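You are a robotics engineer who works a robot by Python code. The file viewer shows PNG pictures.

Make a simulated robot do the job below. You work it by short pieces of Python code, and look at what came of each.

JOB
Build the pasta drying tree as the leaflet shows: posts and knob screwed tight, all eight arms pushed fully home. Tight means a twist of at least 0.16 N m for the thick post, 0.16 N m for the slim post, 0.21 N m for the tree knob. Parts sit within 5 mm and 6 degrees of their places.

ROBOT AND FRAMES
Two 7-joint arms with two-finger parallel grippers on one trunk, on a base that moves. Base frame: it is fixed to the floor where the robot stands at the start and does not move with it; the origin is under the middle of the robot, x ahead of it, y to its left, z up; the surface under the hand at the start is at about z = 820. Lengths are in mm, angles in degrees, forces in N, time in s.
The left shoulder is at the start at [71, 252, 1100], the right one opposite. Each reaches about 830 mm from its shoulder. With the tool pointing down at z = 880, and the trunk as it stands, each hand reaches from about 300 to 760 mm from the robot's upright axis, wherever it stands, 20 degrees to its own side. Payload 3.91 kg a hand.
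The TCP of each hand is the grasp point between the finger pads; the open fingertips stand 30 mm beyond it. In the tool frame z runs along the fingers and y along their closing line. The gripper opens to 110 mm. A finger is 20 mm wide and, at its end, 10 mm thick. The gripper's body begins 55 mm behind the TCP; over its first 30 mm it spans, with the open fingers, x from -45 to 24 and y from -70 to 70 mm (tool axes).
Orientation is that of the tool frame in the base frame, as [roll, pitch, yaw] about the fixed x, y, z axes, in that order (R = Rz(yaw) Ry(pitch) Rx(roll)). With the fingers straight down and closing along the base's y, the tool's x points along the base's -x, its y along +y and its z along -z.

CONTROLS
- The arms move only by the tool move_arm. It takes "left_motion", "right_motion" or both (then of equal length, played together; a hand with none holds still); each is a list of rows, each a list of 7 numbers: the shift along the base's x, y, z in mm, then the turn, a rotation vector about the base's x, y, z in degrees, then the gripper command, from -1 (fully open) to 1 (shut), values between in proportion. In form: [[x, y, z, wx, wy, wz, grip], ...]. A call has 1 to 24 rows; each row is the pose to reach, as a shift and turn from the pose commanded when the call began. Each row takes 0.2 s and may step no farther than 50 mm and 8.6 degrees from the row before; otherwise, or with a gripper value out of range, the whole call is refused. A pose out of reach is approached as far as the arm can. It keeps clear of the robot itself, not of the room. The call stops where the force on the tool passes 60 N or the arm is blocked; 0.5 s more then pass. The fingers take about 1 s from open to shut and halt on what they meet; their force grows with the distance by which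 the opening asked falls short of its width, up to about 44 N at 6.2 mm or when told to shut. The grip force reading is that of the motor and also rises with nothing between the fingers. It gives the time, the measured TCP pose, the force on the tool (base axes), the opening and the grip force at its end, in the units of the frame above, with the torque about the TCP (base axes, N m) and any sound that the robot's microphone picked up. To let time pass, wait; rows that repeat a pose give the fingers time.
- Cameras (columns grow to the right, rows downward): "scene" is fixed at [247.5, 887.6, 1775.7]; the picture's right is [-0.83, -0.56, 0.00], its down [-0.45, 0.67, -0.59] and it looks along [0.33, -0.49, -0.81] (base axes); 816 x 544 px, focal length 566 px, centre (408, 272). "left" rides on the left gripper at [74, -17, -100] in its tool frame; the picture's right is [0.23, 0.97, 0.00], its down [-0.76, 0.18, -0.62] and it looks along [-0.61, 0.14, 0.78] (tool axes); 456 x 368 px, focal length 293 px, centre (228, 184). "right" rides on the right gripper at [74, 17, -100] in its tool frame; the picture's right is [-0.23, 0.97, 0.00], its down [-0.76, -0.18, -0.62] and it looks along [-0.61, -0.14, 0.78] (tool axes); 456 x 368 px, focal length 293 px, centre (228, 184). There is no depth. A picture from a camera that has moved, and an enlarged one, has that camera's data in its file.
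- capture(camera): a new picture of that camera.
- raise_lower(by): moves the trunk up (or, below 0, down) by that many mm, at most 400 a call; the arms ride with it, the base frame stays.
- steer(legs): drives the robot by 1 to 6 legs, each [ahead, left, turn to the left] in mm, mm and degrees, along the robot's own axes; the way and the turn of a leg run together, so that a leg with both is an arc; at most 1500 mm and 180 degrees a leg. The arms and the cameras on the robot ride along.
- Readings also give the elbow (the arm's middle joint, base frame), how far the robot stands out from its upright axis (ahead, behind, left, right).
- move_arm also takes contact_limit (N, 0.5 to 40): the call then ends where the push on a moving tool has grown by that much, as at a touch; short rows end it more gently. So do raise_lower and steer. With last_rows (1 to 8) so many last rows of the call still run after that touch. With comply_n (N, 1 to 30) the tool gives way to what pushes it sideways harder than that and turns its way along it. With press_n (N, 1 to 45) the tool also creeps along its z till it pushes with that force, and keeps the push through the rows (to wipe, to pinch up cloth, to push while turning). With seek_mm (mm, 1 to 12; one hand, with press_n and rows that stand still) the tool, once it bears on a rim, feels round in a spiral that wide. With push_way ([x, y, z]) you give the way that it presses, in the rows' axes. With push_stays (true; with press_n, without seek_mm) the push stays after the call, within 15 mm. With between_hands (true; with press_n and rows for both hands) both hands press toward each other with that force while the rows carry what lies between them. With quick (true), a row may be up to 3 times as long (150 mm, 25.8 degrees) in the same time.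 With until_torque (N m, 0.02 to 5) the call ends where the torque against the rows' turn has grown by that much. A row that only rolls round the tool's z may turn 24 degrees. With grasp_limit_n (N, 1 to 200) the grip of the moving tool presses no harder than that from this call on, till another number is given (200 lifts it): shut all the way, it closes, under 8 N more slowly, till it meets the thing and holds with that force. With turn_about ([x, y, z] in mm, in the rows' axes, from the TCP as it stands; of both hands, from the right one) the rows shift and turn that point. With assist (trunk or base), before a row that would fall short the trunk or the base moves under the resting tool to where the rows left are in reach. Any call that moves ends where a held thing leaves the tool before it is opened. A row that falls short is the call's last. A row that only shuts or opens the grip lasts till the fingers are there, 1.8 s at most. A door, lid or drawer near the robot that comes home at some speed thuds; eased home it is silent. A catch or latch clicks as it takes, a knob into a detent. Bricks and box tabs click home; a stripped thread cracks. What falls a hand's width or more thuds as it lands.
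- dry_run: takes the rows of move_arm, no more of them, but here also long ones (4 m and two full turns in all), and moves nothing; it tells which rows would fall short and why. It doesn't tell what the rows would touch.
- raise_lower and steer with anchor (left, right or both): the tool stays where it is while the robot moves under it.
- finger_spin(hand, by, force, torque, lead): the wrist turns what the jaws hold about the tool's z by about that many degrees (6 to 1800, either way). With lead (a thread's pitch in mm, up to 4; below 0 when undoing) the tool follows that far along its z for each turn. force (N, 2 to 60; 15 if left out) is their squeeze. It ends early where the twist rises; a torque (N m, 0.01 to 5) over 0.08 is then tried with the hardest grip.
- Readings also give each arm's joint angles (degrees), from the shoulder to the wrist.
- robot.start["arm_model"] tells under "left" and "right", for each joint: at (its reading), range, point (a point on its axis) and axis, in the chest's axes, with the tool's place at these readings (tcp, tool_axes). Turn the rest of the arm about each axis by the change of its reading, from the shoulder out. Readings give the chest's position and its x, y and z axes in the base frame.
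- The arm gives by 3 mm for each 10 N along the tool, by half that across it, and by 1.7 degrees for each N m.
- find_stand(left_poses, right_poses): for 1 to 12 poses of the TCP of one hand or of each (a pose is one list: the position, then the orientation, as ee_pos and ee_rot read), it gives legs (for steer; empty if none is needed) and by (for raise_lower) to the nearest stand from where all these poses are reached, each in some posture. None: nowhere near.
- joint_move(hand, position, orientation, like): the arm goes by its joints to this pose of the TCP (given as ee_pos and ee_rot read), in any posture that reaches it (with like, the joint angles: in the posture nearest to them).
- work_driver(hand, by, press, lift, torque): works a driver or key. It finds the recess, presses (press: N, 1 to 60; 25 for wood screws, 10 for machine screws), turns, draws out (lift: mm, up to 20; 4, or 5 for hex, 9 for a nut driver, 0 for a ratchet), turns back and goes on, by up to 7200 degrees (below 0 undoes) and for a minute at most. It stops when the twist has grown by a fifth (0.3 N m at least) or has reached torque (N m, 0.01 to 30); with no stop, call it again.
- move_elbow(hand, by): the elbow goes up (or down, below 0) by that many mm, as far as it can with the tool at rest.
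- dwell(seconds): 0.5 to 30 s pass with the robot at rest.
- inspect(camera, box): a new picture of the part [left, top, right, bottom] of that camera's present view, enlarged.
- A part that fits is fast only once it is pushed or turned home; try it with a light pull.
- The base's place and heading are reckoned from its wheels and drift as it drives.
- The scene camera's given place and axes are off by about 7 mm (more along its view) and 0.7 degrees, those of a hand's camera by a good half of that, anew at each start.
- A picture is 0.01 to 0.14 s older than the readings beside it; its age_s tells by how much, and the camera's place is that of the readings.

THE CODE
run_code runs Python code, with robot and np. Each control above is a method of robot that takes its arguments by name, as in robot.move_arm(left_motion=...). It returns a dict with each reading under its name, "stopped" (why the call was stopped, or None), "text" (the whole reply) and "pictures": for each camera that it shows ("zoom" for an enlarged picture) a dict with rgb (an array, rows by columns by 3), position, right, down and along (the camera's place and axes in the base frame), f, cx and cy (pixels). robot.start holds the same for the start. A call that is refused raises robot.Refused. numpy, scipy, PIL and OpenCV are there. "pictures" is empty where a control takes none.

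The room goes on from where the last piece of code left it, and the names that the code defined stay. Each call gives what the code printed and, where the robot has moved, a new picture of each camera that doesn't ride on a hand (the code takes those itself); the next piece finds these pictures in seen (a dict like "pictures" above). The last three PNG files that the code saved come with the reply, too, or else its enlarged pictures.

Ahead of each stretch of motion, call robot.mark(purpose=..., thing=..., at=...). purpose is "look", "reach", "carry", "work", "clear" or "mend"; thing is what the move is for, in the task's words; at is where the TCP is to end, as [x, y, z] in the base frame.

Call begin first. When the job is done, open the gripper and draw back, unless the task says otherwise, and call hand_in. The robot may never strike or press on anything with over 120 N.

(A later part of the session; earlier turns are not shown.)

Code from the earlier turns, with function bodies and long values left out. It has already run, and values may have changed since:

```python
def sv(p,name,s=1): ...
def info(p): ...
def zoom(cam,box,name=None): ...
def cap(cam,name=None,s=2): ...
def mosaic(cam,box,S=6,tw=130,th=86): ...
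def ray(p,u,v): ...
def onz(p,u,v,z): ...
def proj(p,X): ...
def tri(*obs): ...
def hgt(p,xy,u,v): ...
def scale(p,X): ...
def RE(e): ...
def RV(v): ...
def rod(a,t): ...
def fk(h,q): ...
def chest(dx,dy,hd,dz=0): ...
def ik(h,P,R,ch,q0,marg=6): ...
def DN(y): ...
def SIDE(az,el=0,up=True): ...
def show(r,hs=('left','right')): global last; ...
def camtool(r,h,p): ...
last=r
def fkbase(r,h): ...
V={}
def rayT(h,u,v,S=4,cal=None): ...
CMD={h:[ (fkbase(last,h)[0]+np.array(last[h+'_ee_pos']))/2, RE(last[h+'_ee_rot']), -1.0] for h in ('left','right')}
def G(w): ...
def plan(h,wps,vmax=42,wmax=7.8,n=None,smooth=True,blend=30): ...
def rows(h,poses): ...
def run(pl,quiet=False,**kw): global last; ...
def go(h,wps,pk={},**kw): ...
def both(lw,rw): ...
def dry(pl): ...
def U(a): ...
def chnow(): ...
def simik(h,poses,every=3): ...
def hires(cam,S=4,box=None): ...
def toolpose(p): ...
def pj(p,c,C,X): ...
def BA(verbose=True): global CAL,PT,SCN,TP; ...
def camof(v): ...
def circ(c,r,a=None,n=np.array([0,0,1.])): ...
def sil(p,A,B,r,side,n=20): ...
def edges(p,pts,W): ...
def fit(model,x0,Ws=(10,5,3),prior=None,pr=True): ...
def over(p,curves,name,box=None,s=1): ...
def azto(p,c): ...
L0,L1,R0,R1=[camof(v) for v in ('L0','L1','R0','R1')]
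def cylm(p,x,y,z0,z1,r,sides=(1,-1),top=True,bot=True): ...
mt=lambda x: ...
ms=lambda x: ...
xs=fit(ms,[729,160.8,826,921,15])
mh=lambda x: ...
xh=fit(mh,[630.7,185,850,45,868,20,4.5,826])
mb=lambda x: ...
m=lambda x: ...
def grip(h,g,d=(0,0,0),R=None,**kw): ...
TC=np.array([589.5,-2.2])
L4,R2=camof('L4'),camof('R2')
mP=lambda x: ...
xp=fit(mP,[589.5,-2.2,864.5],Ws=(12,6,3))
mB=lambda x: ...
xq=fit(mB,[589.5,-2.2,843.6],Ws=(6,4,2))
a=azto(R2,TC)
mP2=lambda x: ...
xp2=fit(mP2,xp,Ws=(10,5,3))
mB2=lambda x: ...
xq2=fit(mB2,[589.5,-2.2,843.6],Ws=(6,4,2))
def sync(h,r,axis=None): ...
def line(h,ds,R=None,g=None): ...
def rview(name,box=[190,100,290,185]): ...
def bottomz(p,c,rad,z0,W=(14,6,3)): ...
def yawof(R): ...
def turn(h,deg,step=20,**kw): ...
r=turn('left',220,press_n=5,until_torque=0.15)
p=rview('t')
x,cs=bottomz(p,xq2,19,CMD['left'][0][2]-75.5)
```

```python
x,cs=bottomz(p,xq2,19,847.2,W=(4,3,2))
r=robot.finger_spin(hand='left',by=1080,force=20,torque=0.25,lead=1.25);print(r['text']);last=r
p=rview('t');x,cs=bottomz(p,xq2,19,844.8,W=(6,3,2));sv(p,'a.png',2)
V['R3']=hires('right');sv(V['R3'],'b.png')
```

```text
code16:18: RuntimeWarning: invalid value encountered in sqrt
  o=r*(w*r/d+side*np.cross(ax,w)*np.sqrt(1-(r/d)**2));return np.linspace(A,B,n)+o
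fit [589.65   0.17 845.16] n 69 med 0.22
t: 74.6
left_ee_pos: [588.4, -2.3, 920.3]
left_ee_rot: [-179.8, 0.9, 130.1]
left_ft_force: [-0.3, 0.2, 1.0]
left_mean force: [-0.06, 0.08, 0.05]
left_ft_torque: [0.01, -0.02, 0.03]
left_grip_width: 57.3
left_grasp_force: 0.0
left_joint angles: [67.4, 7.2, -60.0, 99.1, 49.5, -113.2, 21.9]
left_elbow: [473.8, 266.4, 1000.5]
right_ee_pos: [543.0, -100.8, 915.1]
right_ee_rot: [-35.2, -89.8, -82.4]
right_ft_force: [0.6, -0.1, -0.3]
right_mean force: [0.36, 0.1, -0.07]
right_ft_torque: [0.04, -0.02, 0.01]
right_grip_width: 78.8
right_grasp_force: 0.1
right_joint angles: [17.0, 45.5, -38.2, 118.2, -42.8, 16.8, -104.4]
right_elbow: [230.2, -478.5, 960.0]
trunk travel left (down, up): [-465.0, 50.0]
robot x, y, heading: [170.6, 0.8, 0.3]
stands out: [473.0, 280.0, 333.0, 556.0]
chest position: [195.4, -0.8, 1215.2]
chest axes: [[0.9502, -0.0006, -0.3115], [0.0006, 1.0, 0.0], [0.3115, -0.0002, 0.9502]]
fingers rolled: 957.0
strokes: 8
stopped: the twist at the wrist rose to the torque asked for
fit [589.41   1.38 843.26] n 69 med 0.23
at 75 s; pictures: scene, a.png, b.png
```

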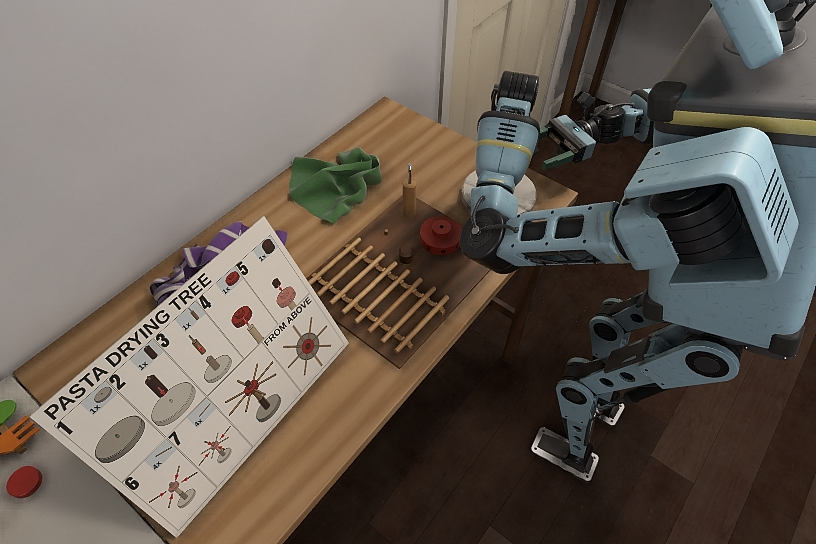

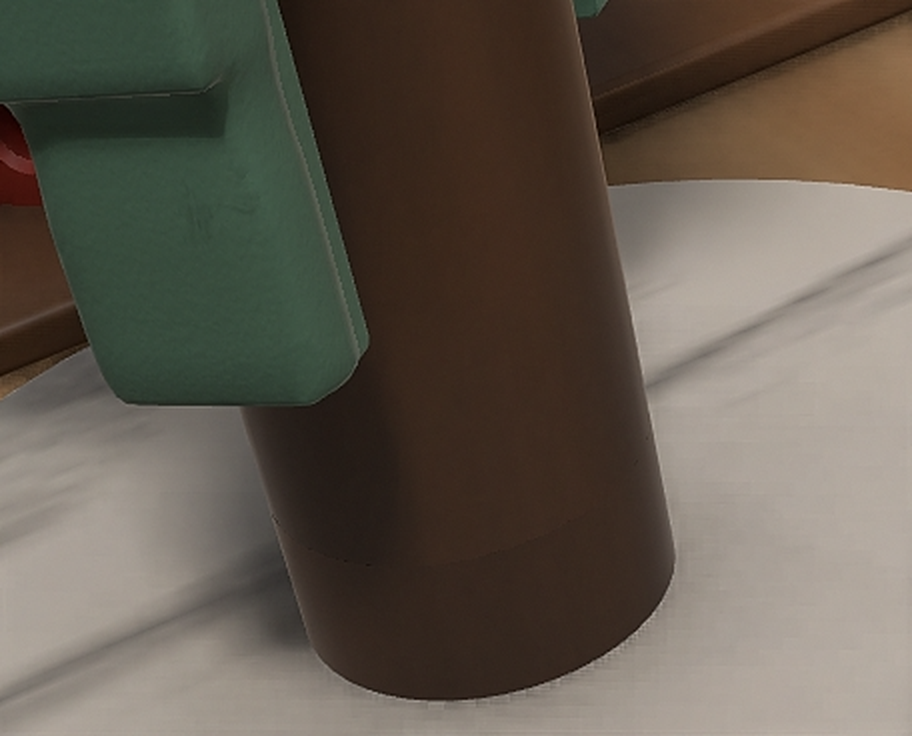

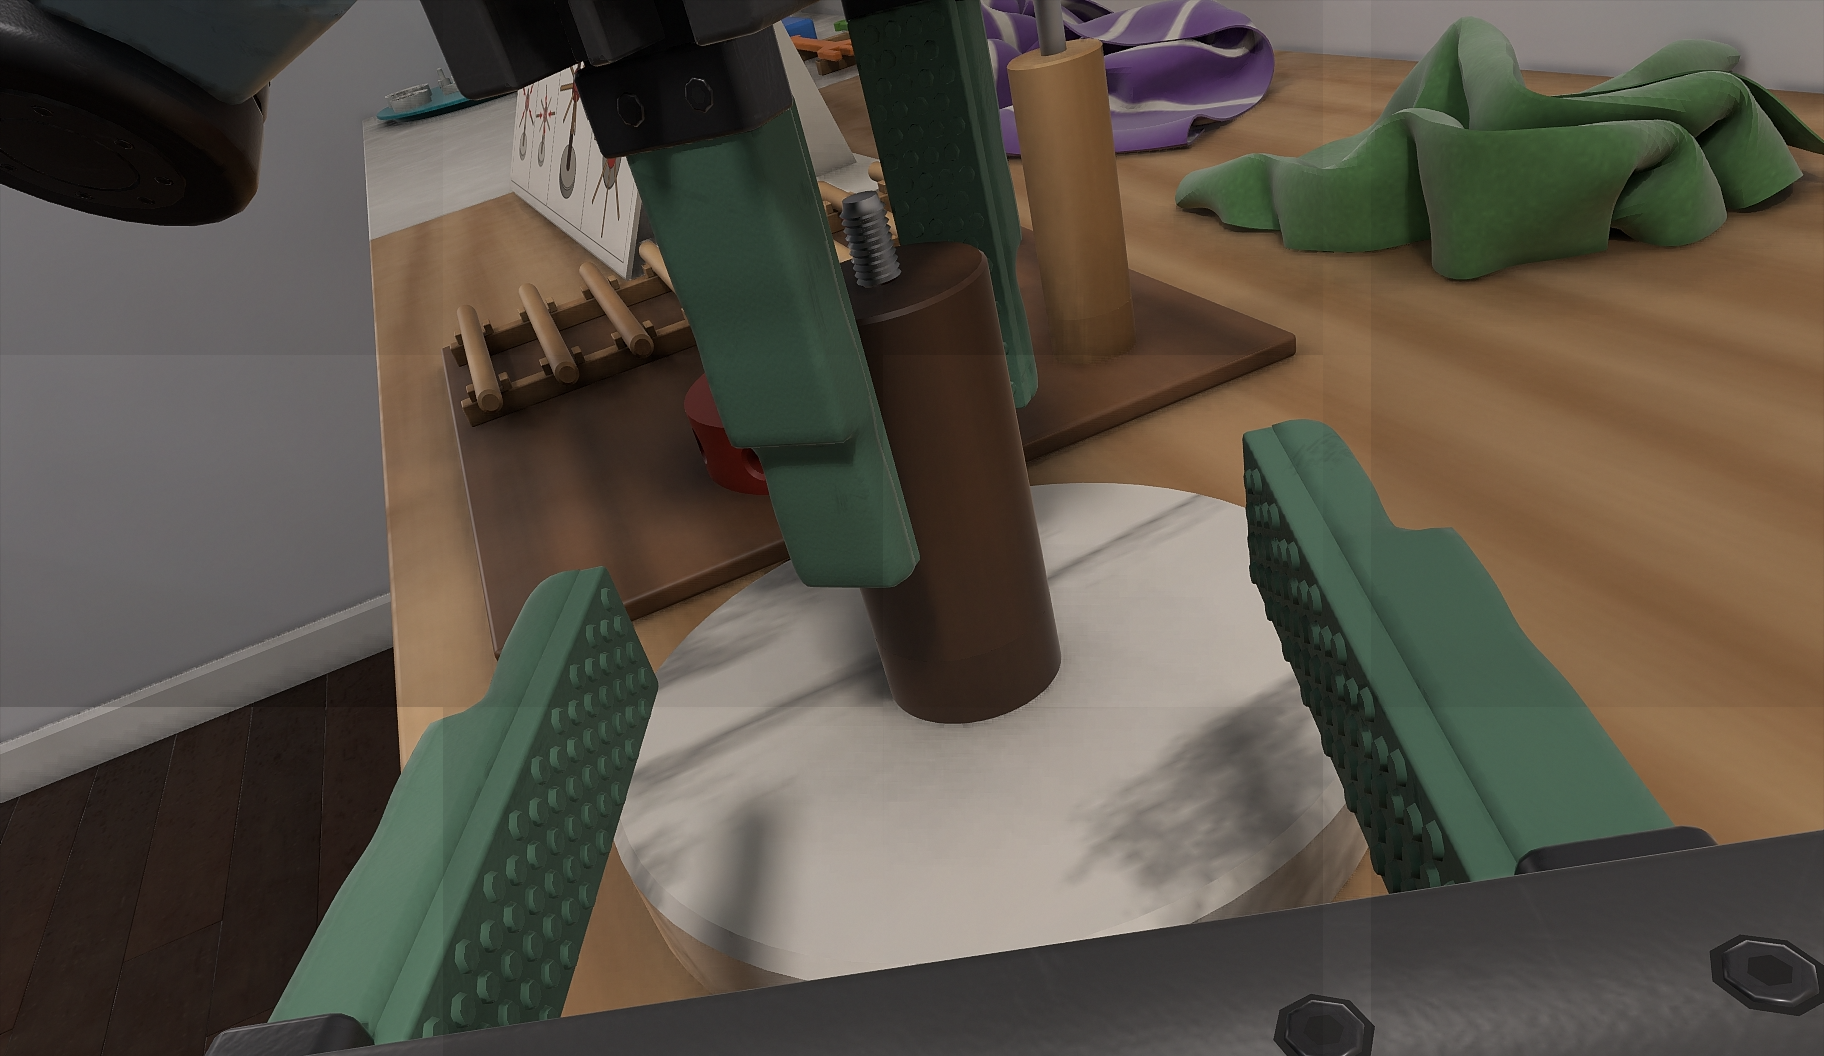

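```python
sync('left',last);CMD['left'][1]=RE(last['left_ee_rot']);CMD['left'][2]=G(57.3)
robot.mark(purpose='reach',thing='slim post',at=[728.8,160.6,924])
p0=CMD['left'][0]
pl_={'left':plan('left',[([p0[0],p0[1],995],DN(130),None),([690,115,1022],DN(145),None),([728.8,160.6,1018],DN(150),G(50)),([728.8,160.6,924],None,G(44))])}
dry(pl_);r=run(pl_)
V['L5']=hires('left');L5=camof('L5')
def postm(p,rad,H,yaw,hs=40):
    return lambda x:[(p,circ(x[:3],rad,yaw+np.arange(-60,61,5))),(p,circ(x[:3]+[0,0,H-.3],rad-.3,yaw+180+np.r_[-70:-20:5])),(p,circ(x[:3]+[0,0,H-.3],rad-.3,yaw+180+np.r_[40:80:5]))]+[(p,sil(p,x[:3]+[0,0,4],x[:3]+[0,0,hs],rad,s)) for s in (1,-1)]
m=postm(L5,15,95,150,60);x=fit(m,xs[:3],Ws=(14,6,3),prior=np.array([99,99,.3]));print('in tool',L5['R'].T@(x+[0,0,80]-L5['P']),L5['P'])
over(L5,[c for q,c in m(x)],'a.png')
V['R4']=hires('right');sv(V['R4'],'b.png')
```

```text
11 every row is in reach
t 77.3 stopped: None
  left [727.7, 161.9, 923.6] [179.9, -0.3, 150.3] F [0.1, -0.3, -0.6] T [0.01, 0.04, 0.01] w 45.2 0.1 q [89.8, 27.3, -77.1, 79.2, 73.2, -91.1, 20.3] el [511.5, 378.2, 1117.6]
  left joints allow a turn about the tool's z of [190.0, -170.0]
   left read-cmd [-1.1  1.3 -0.4] fk-cmd [1.01 0.62 0.25] rot [0.24 0.21 0.3 ]
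fit [728.49 160.33 827.26] n 85 med 0.24
in tool [-0.13 -1.3  16.51] [729.07 161.48 923.77]
at 77 s; pictures: scene, a.png, b.png
```

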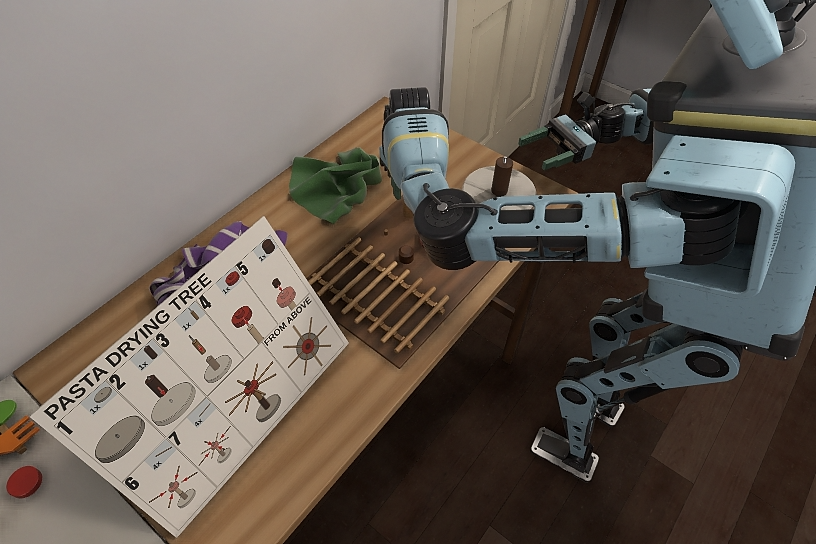

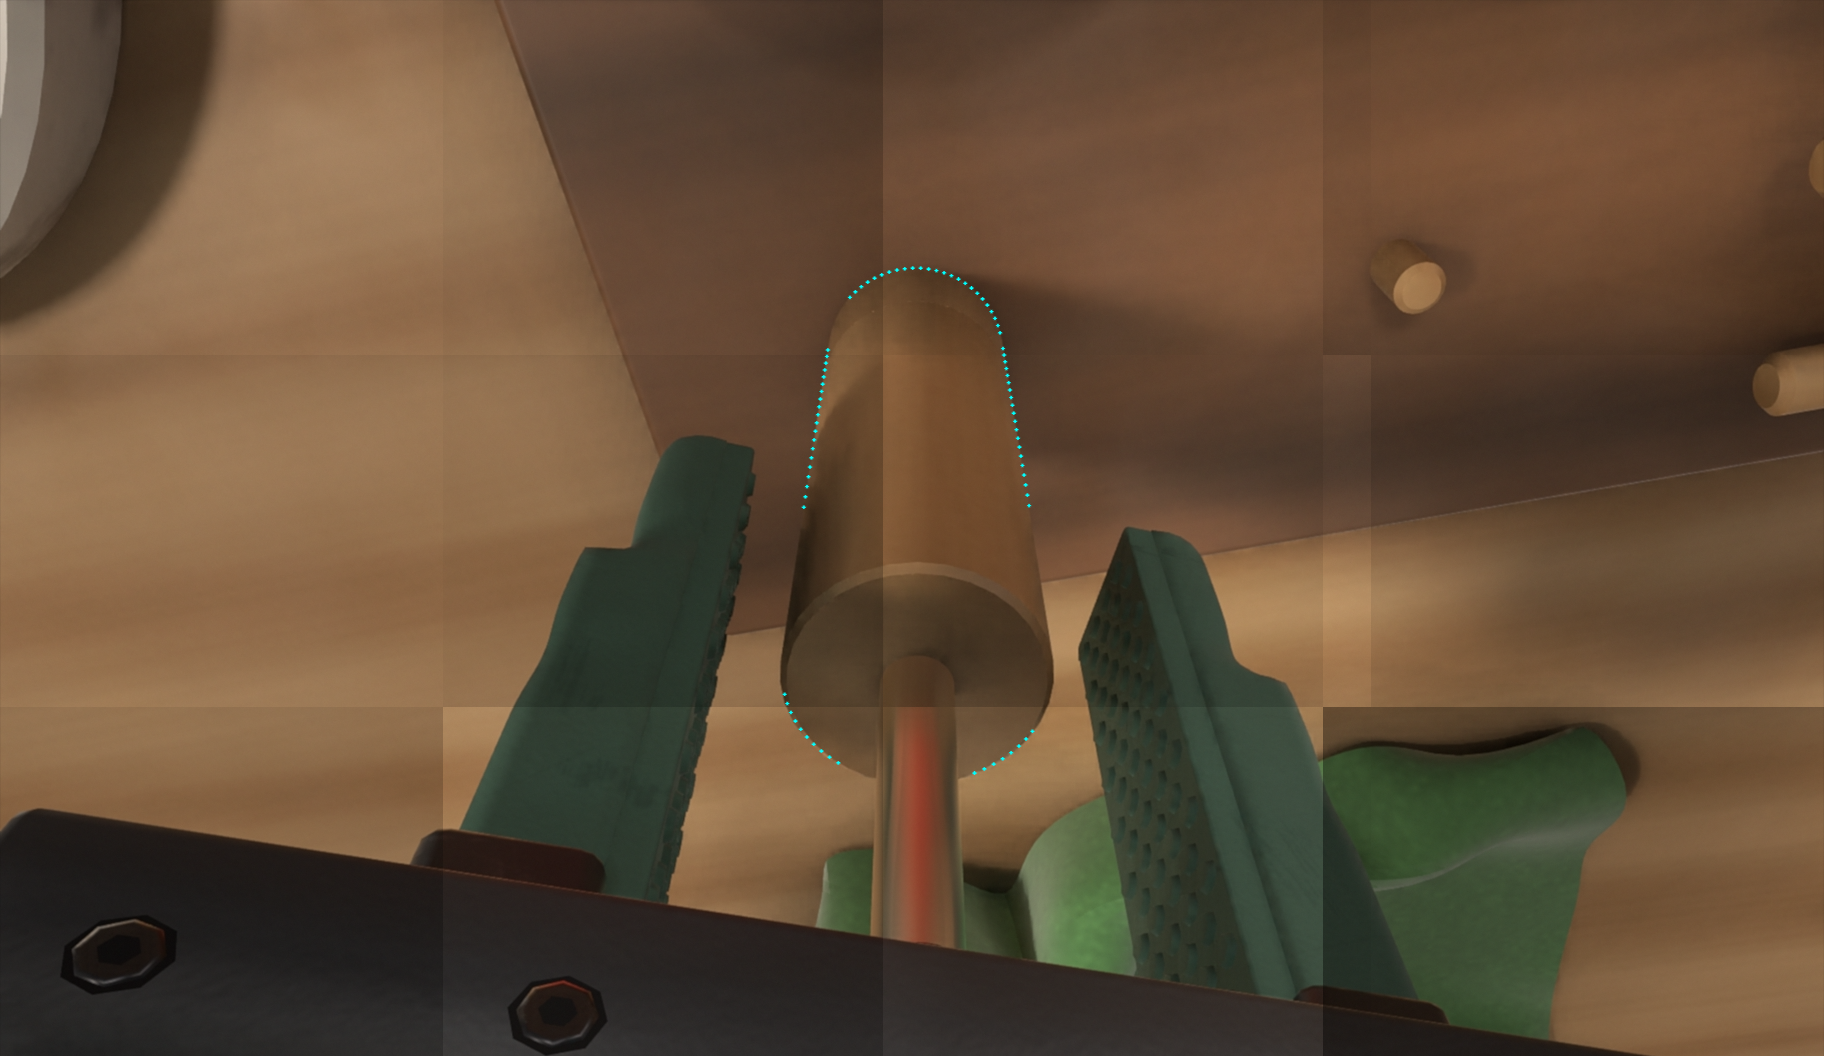

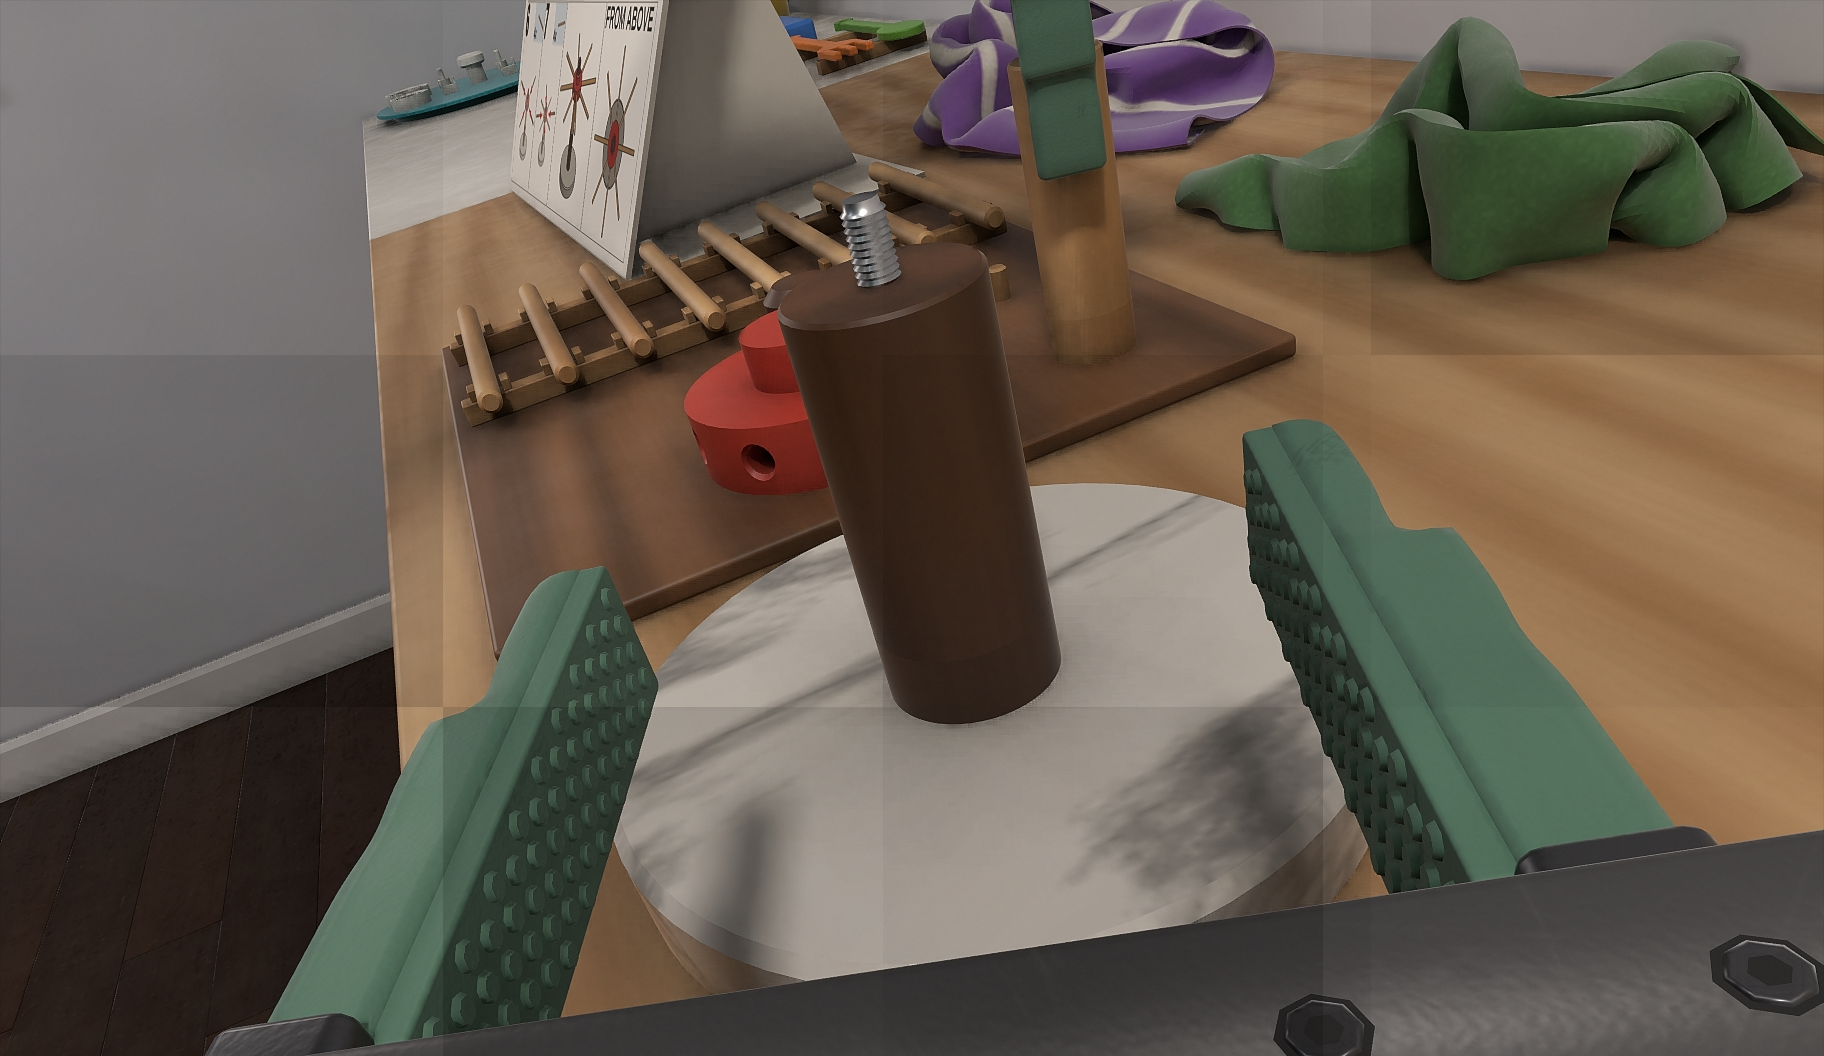

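```python
TP['R4']=TP['R2'];R4=camof('R4')
a=azto(R4,TC)
m=lambda x:cylm(R4,x[0],x[1],x[2],x[2]+84.3,19,top=False)
xk=fit(m,[589.4,1,843.5]);print(hgt(R4,xk,860,197))
CMD['left'][1]=RV([0,.25,.35])@CMD['left'][1]
r=grip('left',1,[-.45,-.85,0],R=DN(150))
if 26<r['left_grip_width']<32:
    robot.mark(purpose='carry',thing='slim post',at=[589.2,-1.8,1030])
    p0=CMD['left'][0];TC=np.array([589.2,-1.8])
    pl_={'left':plan('left',[(p0+[0,0,55],None,None),([665,90,1062],DN(170),None),([*TC,1070],DN(190),None),([*TC,1043],None,None)])}
    dry(pl_);r=run(pl_)
    V['L6']=hires('left');V['R5']=hires('right',box=[150,0,330,200]);sv(V['L6'],'a.png');sv(V['R5'],'b.png')
```

```text
fit [588.77   0.21 844.18] n 61 med 0.23
(np.float64(943.7), np.float64(1.5))
t 78.0 stopped: None
  left [727.8, 159.6, 924.7] [-179.9, 0.3, 149.9] F [0.3, -0.5, -0.7] T [0.06, -0.01, -0.01] w 28.8 43.9 q [89.6, 27.5, -77.0, 79.6, 73.1, -90.8, 20.0] el [508.3, 379.8, 1118.3]
  left joints allow a turn about the tool's z of [190.0, -170.0]
   left read-cmd [-0.55 -0.15  0.7 ] fk-cmd [ 0.68  0.94 -0.51] rot [-0.24 -0.21 -0.1 ]
9 every row is in reach
t 80.3 stopped: None
  left [590.7, -2.2, 1043.8] [179.8, -0.1, -170.3] F [-0.2, 0.5, -0.8] T [-0.03, -0.01, 0.0] w 28.8 44.4 q [105.2, 13.7, -82.5, 101.0, 88.5, -97.3, 96.7] el [541.6, 300.2, 1193.3]
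  left joints allow a turn about the tool's z of [260.0, -70.0]
   left read-cmd [ 1.5 -0.4  0.8] fk-cmd [ 1.17  0.07 -0.16] rot [ 0.18  0.13 -0.3 ]
at 80 s; pictures: scene, a.png, b.png
```

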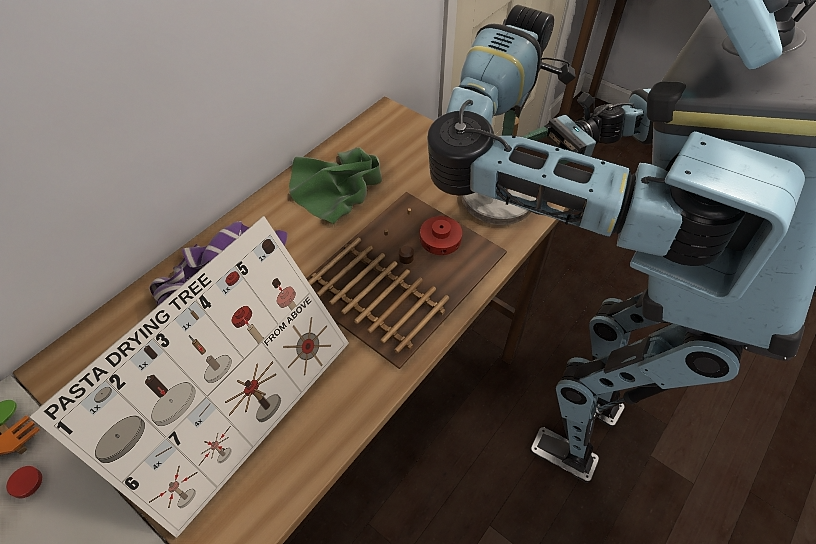

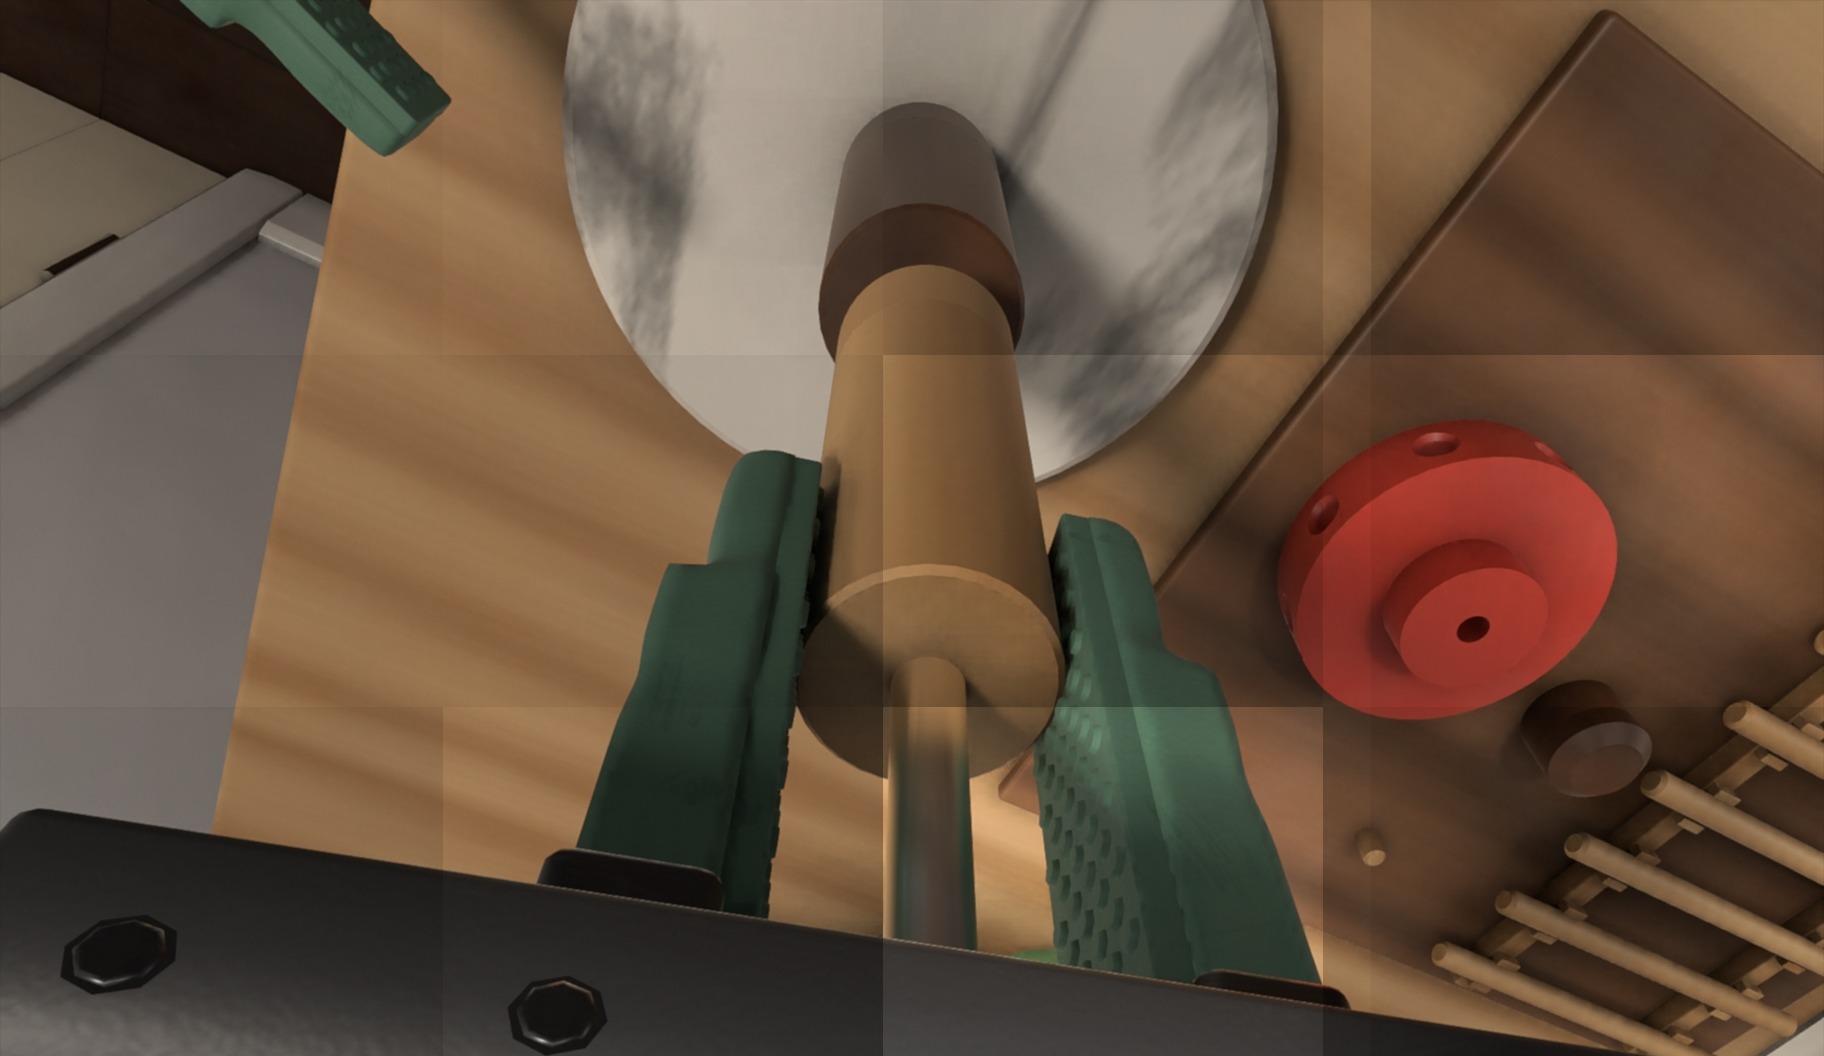

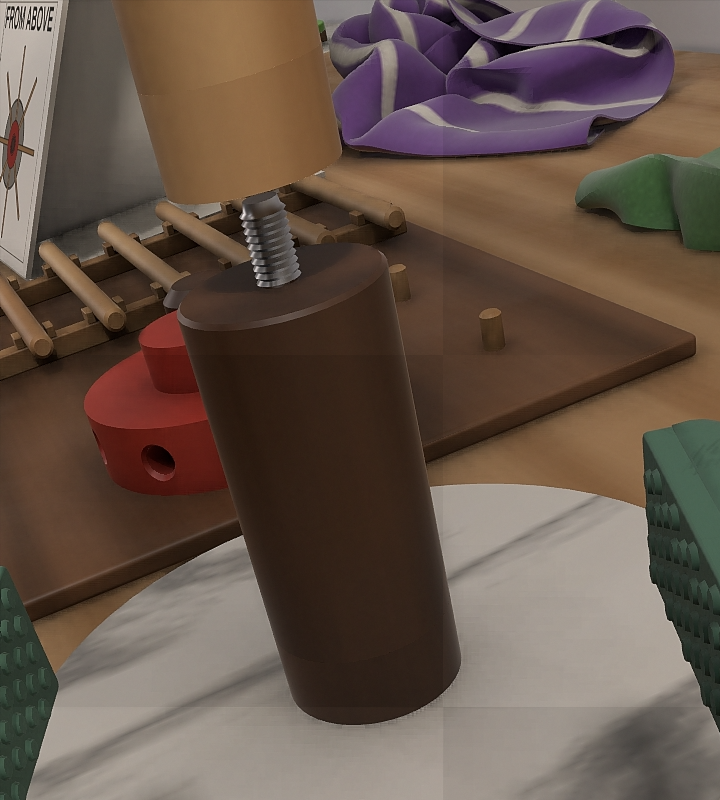

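```python
TP['R5']=TP['R2'];L6,R5=camof('L6'),camof('R5')
m1=postm(L6,15,95,190,60);x1=fit(m1,[*TC,946.5],Ws=(12,6,3),prior=np.array([99,99,.5]));print('in tool',L6['R'].T@(x1-L6['P']))
m2=lambda x:cylm(L6,x[0],x[1],x[2],x[2]+84.3,19);x2=fit(m2,[*TC,843.6],Ws=(10,5,3));print('L',x1-x2)
x3,c3=bottomz(R5,xk,15,947.5)
m4=lambda x:[(R5,sil(R5,x+[0,0,-30],x+[0,0,-2],19,s)) for s in (1,-1)]+[(R5,circ(x-[0,0,1],19,a+np.arange(-70,71,5)))]
x4=fit(m4,[*xk[:2],929.5]);print('R',x3-x4,'across',(x3-x4)@U(a+90),U(a+90))
over(L6,[c for q,c in m1(x1)+m2(x2)],'a.png',[700,50,1150,850],1.3)
```

```text
fit [589.69  -1.67 947.79] n 86 med 0.48
in tool [ 0.79 -0.04 95.32]
fit [589.2   -2.2  844.67] n 82 med 0.38
L [  0.5    0.52 103.12]
fit [589.08   0.04 947.64] n 68 med 0.37
fit [588.31  -1.12 930.2 ] n 69 med 0.22
R [ 0.76  1.16 17.44] across 0.26869028733476247 [ 0.93 -0.38  0.  ]
at 80 s; pictures: a.png
```

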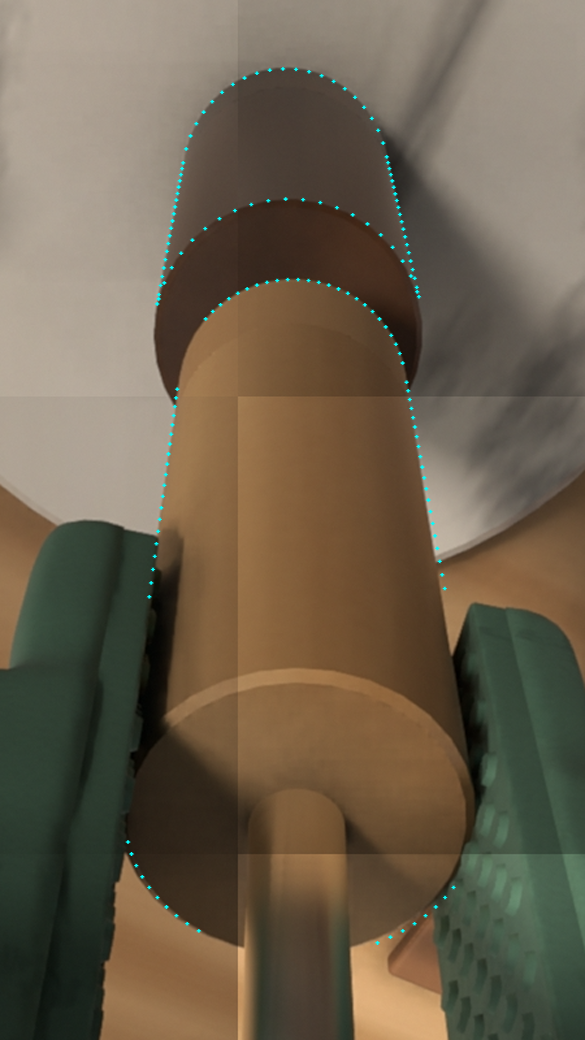

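```python
r=run({'left':line('left',[[-.55,-.5,-2],[-.55,-.5,-6]])},quiet=True)
robot.mark(purpose='work',thing='slim post',at=[589,-2,1025])
def turn(h,deg,step=20,pre=(),**kw):
    n=int(np.ceil(abs(deg)/step));p,R,g=CMD[h]
    rw=[[0,0,0,0,0,-a,g] for a in pre]+[[0,0,0,0,0,-deg*(i+1)/n,g] for i in range(n)]
    r=robot.move_arm(**{h+'_motion':rw},**kw);show(r,(h,))
    CMD[h][1]=RV([0,0,-deg])@R if not r['stopped'] else RV([0,0,yawof(RE(r[h+'_ee_rot']))-yawof(R)])@R
    sync(h,r,[0,0,1]);return r
r=turn('left',230,pre=(1,3,8),press_n=5,until_torque=0.15)
p=rview('t',[170,20,270,105]);x,cs=bottomz(p,xk,15,CMD['left'][0][2]-95.5);sv(p,'a.png',2)
```

```text
left read-cmd [-0.05 -0.3   0.1 ] fk-cmd [ 0.94 -0.52  0.28] rot [ 0.18  0.13 -0.3 ]
t 84.8 stopped: None
  left [588.8, -2.0, 1028.0] [-180.0, 0.1, -40.6] F [-0.6, 0.8, 5.2] T [0.0, 0.02, 0.03] w 28.8 43.9 q [103.5, 13.7, -83.2, 101.3, 86.7, -96.6, -133.3] el [545.3, 300.2, 1186.9]
  left joints allow a turn about the tool's z of [30.0, -310.0]
fit [588.67  -0.77 933.02] n 69 med 0.24
at 85 s; pictures: scene, a.png
```

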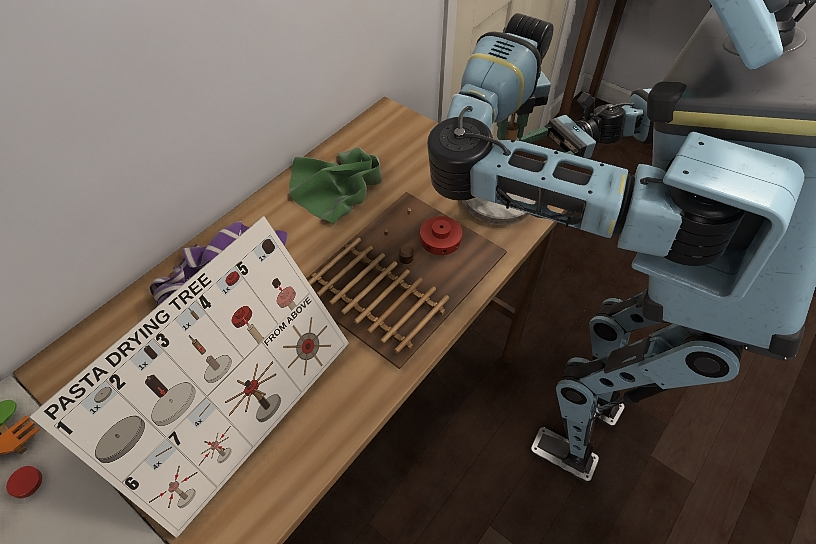

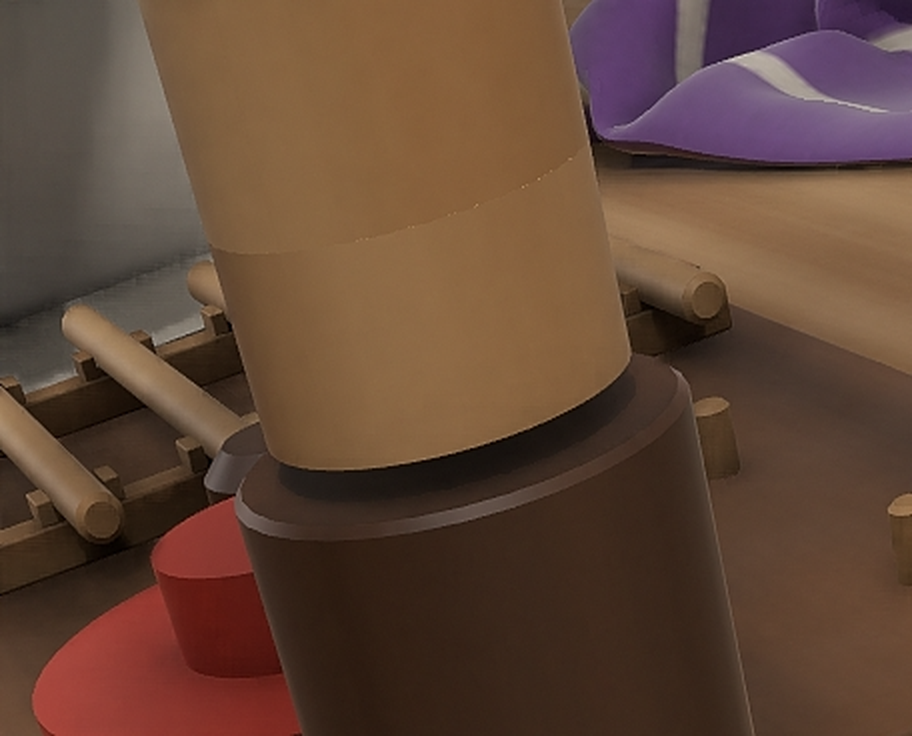

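```python
r=robot.finger_spin(hand='left',by=1260,force=20,torque=0.25,lead=1.25);show(r)
p=rview('t',[170,20,270,105]);x,cs=bottomz(p,xk,15,930.2,W=(6,3,2));sv(p,'a.png',2)
V['R6']=hires('right',S=2);sv(V['R6'],'b.png')
```

```text
t 127.6 stopped: the twist at the wrist rose to the torque asked for
  left [588.3, -2.2, 1025.0] [-179.8, -0.6, 63.8] F [-0.8, -1.0, 0.1] T [0.0, -0.02, -0.01] w 45.1 0.0 q [89.3, 9.9, -67.8, 101.2, 74.0, -111.8, -31.6] el [528.9, 277.6, 1109.0]
  right [543.0, -100.8, 915.1] [-36.1, -89.9, -81.5] F [0.5, 0.7, -0.1] T [-0.02, -0.01, 0.01] w 78.8 0.0 q [17.0, 45.6, -38.2, 118.3, -42.8, 16.7, -104.4] el [230.2, -478.5, 960.0]
  left_mean force [-0.21, 0.26, -0.22]
  right_mean force [-0.06, -0.19, -0.23]
  fingers rolled 849.0
  strokes 7
fit [588.47  -0.77 930.13] n 69 med 0.04
at 128 s; pictures: scene, a.png, b.png
```

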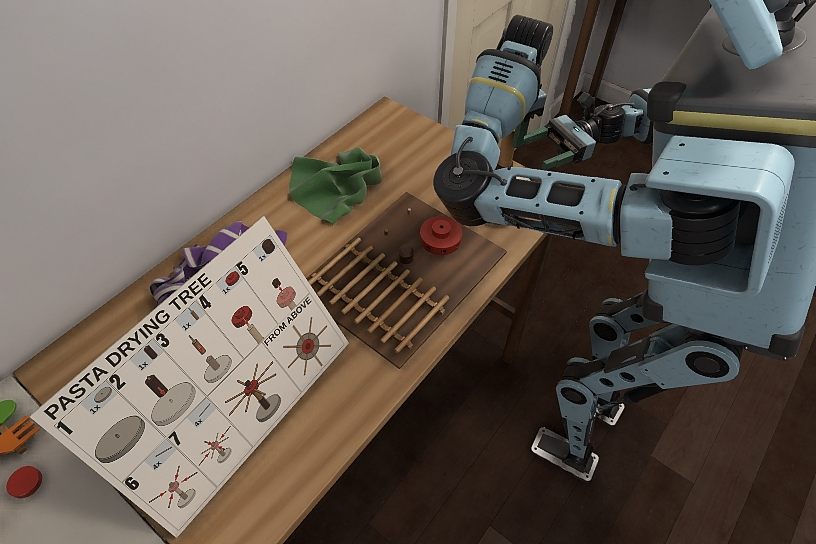

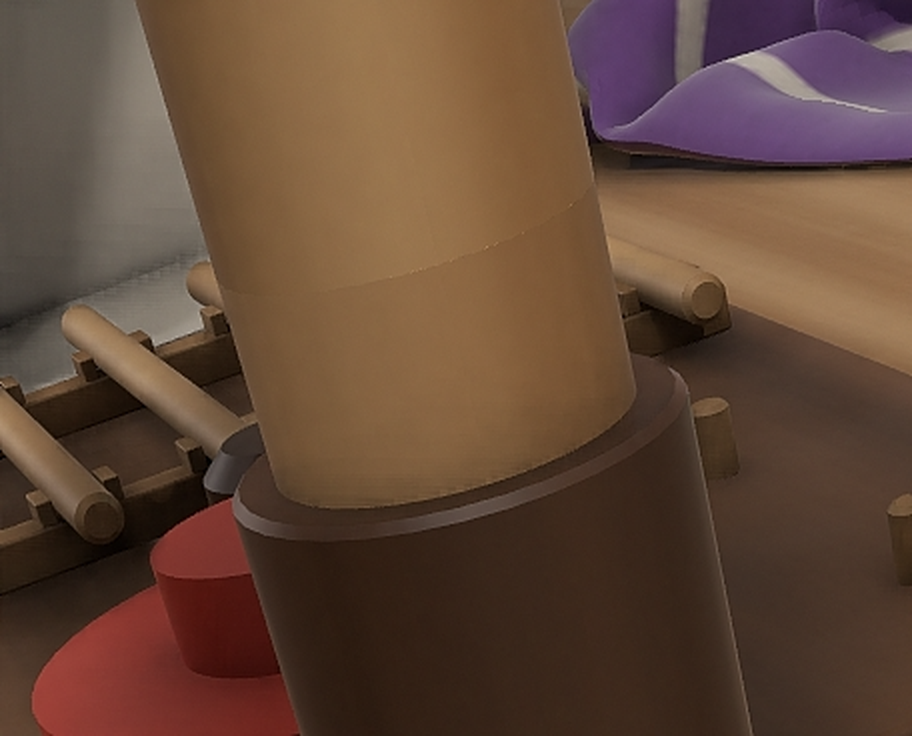

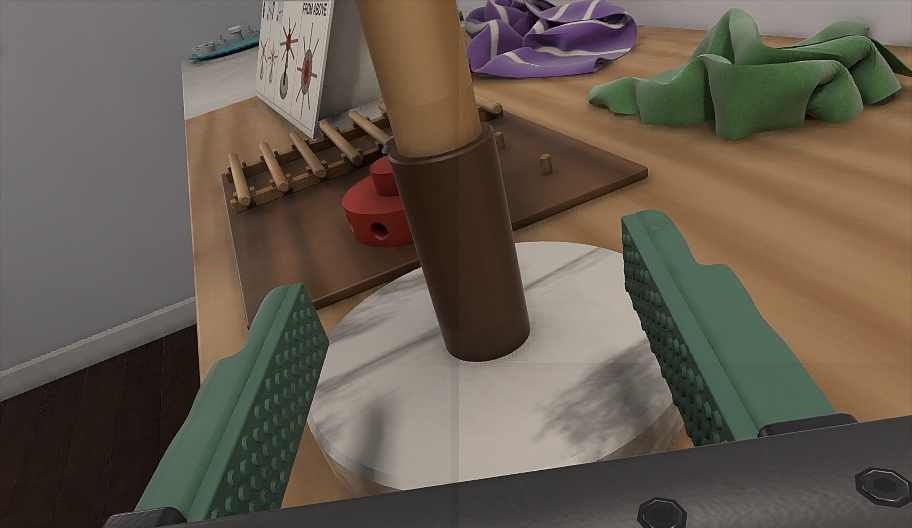

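```python
def hole(c,th,rad,z,R=45,a=None):
    a=np.radians(np.arange(0,360,12) if a is None else a);t=rad*np.cos(a)
    return np.array([c[0],c[1],z])+np.outer(np.sqrt(R*R-t*t),U(th))+np.outer(t,U(th+90))+np.outer(rad*np.sin(a),[0,0,1])
def oncyl(p,u,v,c,R):
    o,d=ray(p,u,v);w=o[:2]-np.array(c[:2]);A=d[:2]@d[:2];B=w@d[:2];t=(-B-np.sqrt(B*B-A*(w@w-R*R)))/A;X=o+t*d
    return np.degrees(np.arctan2(X[1]-c[1],X[0]-c[0])),X[2]
print(oncyl(R1,758,460,xh,45),oncyl(R1,859,438,xh,45),oncyl(L6,1435,444,xh,45),oncyl(L6,1323,515,xh,45))
th0=oncyl(R1,758,460,xh,45)[0]
mo_=lambda x:[(R1,hole(xh,x[0]+k*45,x[1],x[2])) for k in (0,1,2)]
xo=fit(mo_,[th0,6.8,839.5],Ws=(4,3,2))
over(R1,[c for q,c in mo_(xo)],'a.png',[670,280,970,510],4)
z=zoom('right',[180,105,200,125]);sv(z,'c.png',2)
L2=camof('L2')
def armm(views,rng=(4,156)):
    def m(x):
        A=np.array(x[:3]);d=U(x[3]);return [(p,sil(p,A+d*rng[0],A+d*rng[1],x[4],s,40)) for p in views for s in (1,-1)]+[(R1,circ(A,x[4]-1.3,np.arange(0,360,15),n=d))]*0
    return m
ARM=[];cs=[]
for i in range(8):
    A=PT['a3']+(i-2)*(PT['a7']-PT['a3'])/4
    m=armm([L0,L2]);x=fit(m,[*A,84.6,5.5],Ws=(6,4,2),prior=np.array([9,.05,.5,1,1]));ARM.append(x);cs+=[c for q,c in m(x) if q is L2]+[circ(x[:3],4.2,n=U(x[3]))]
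over(L2,cs,'b.png',[600,0,1824,650],1.4)
```

```text
(np.float64(-140.43179111716574), np.float64(839.9329370643054)) (np.float64(-96.08773488521815), np.float64(839.9447252366017)) (np.float64(-140.42121529199136), np.float64(839.1233575930058)) (np.float64(-95.53971886252769), np.float64(839.4772388358142))
fit [-140.68    6.33  839.6 ] n 88 med 0.25
fit [534.24 315.72 842.24  84.61   5.03] n 33 med 0.1
fit [567.77 312.52 838.75  84.43   5.04] n 98 med 0.05
fit [601.92 309.31 837.14  84.47   4.96] n 119 med 0.24
fit [636.03 306.1  835.5   84.42   5.06] n 132 med 0.19
fit [671.24 302.9  831.97  84.36   5.12] n 146 med 0.16
fit [709.81 299.69 822.57  84.33   5.26] n 161 med 0.22
fit [734.54 296.48 841.77  84.32   4.96] n 165 med 0.54
fit [767.71 293.27 841.96  84.27   4.95] n 164 med 0.53
at 128 s; pictures: a.png, c.png, b.png
```

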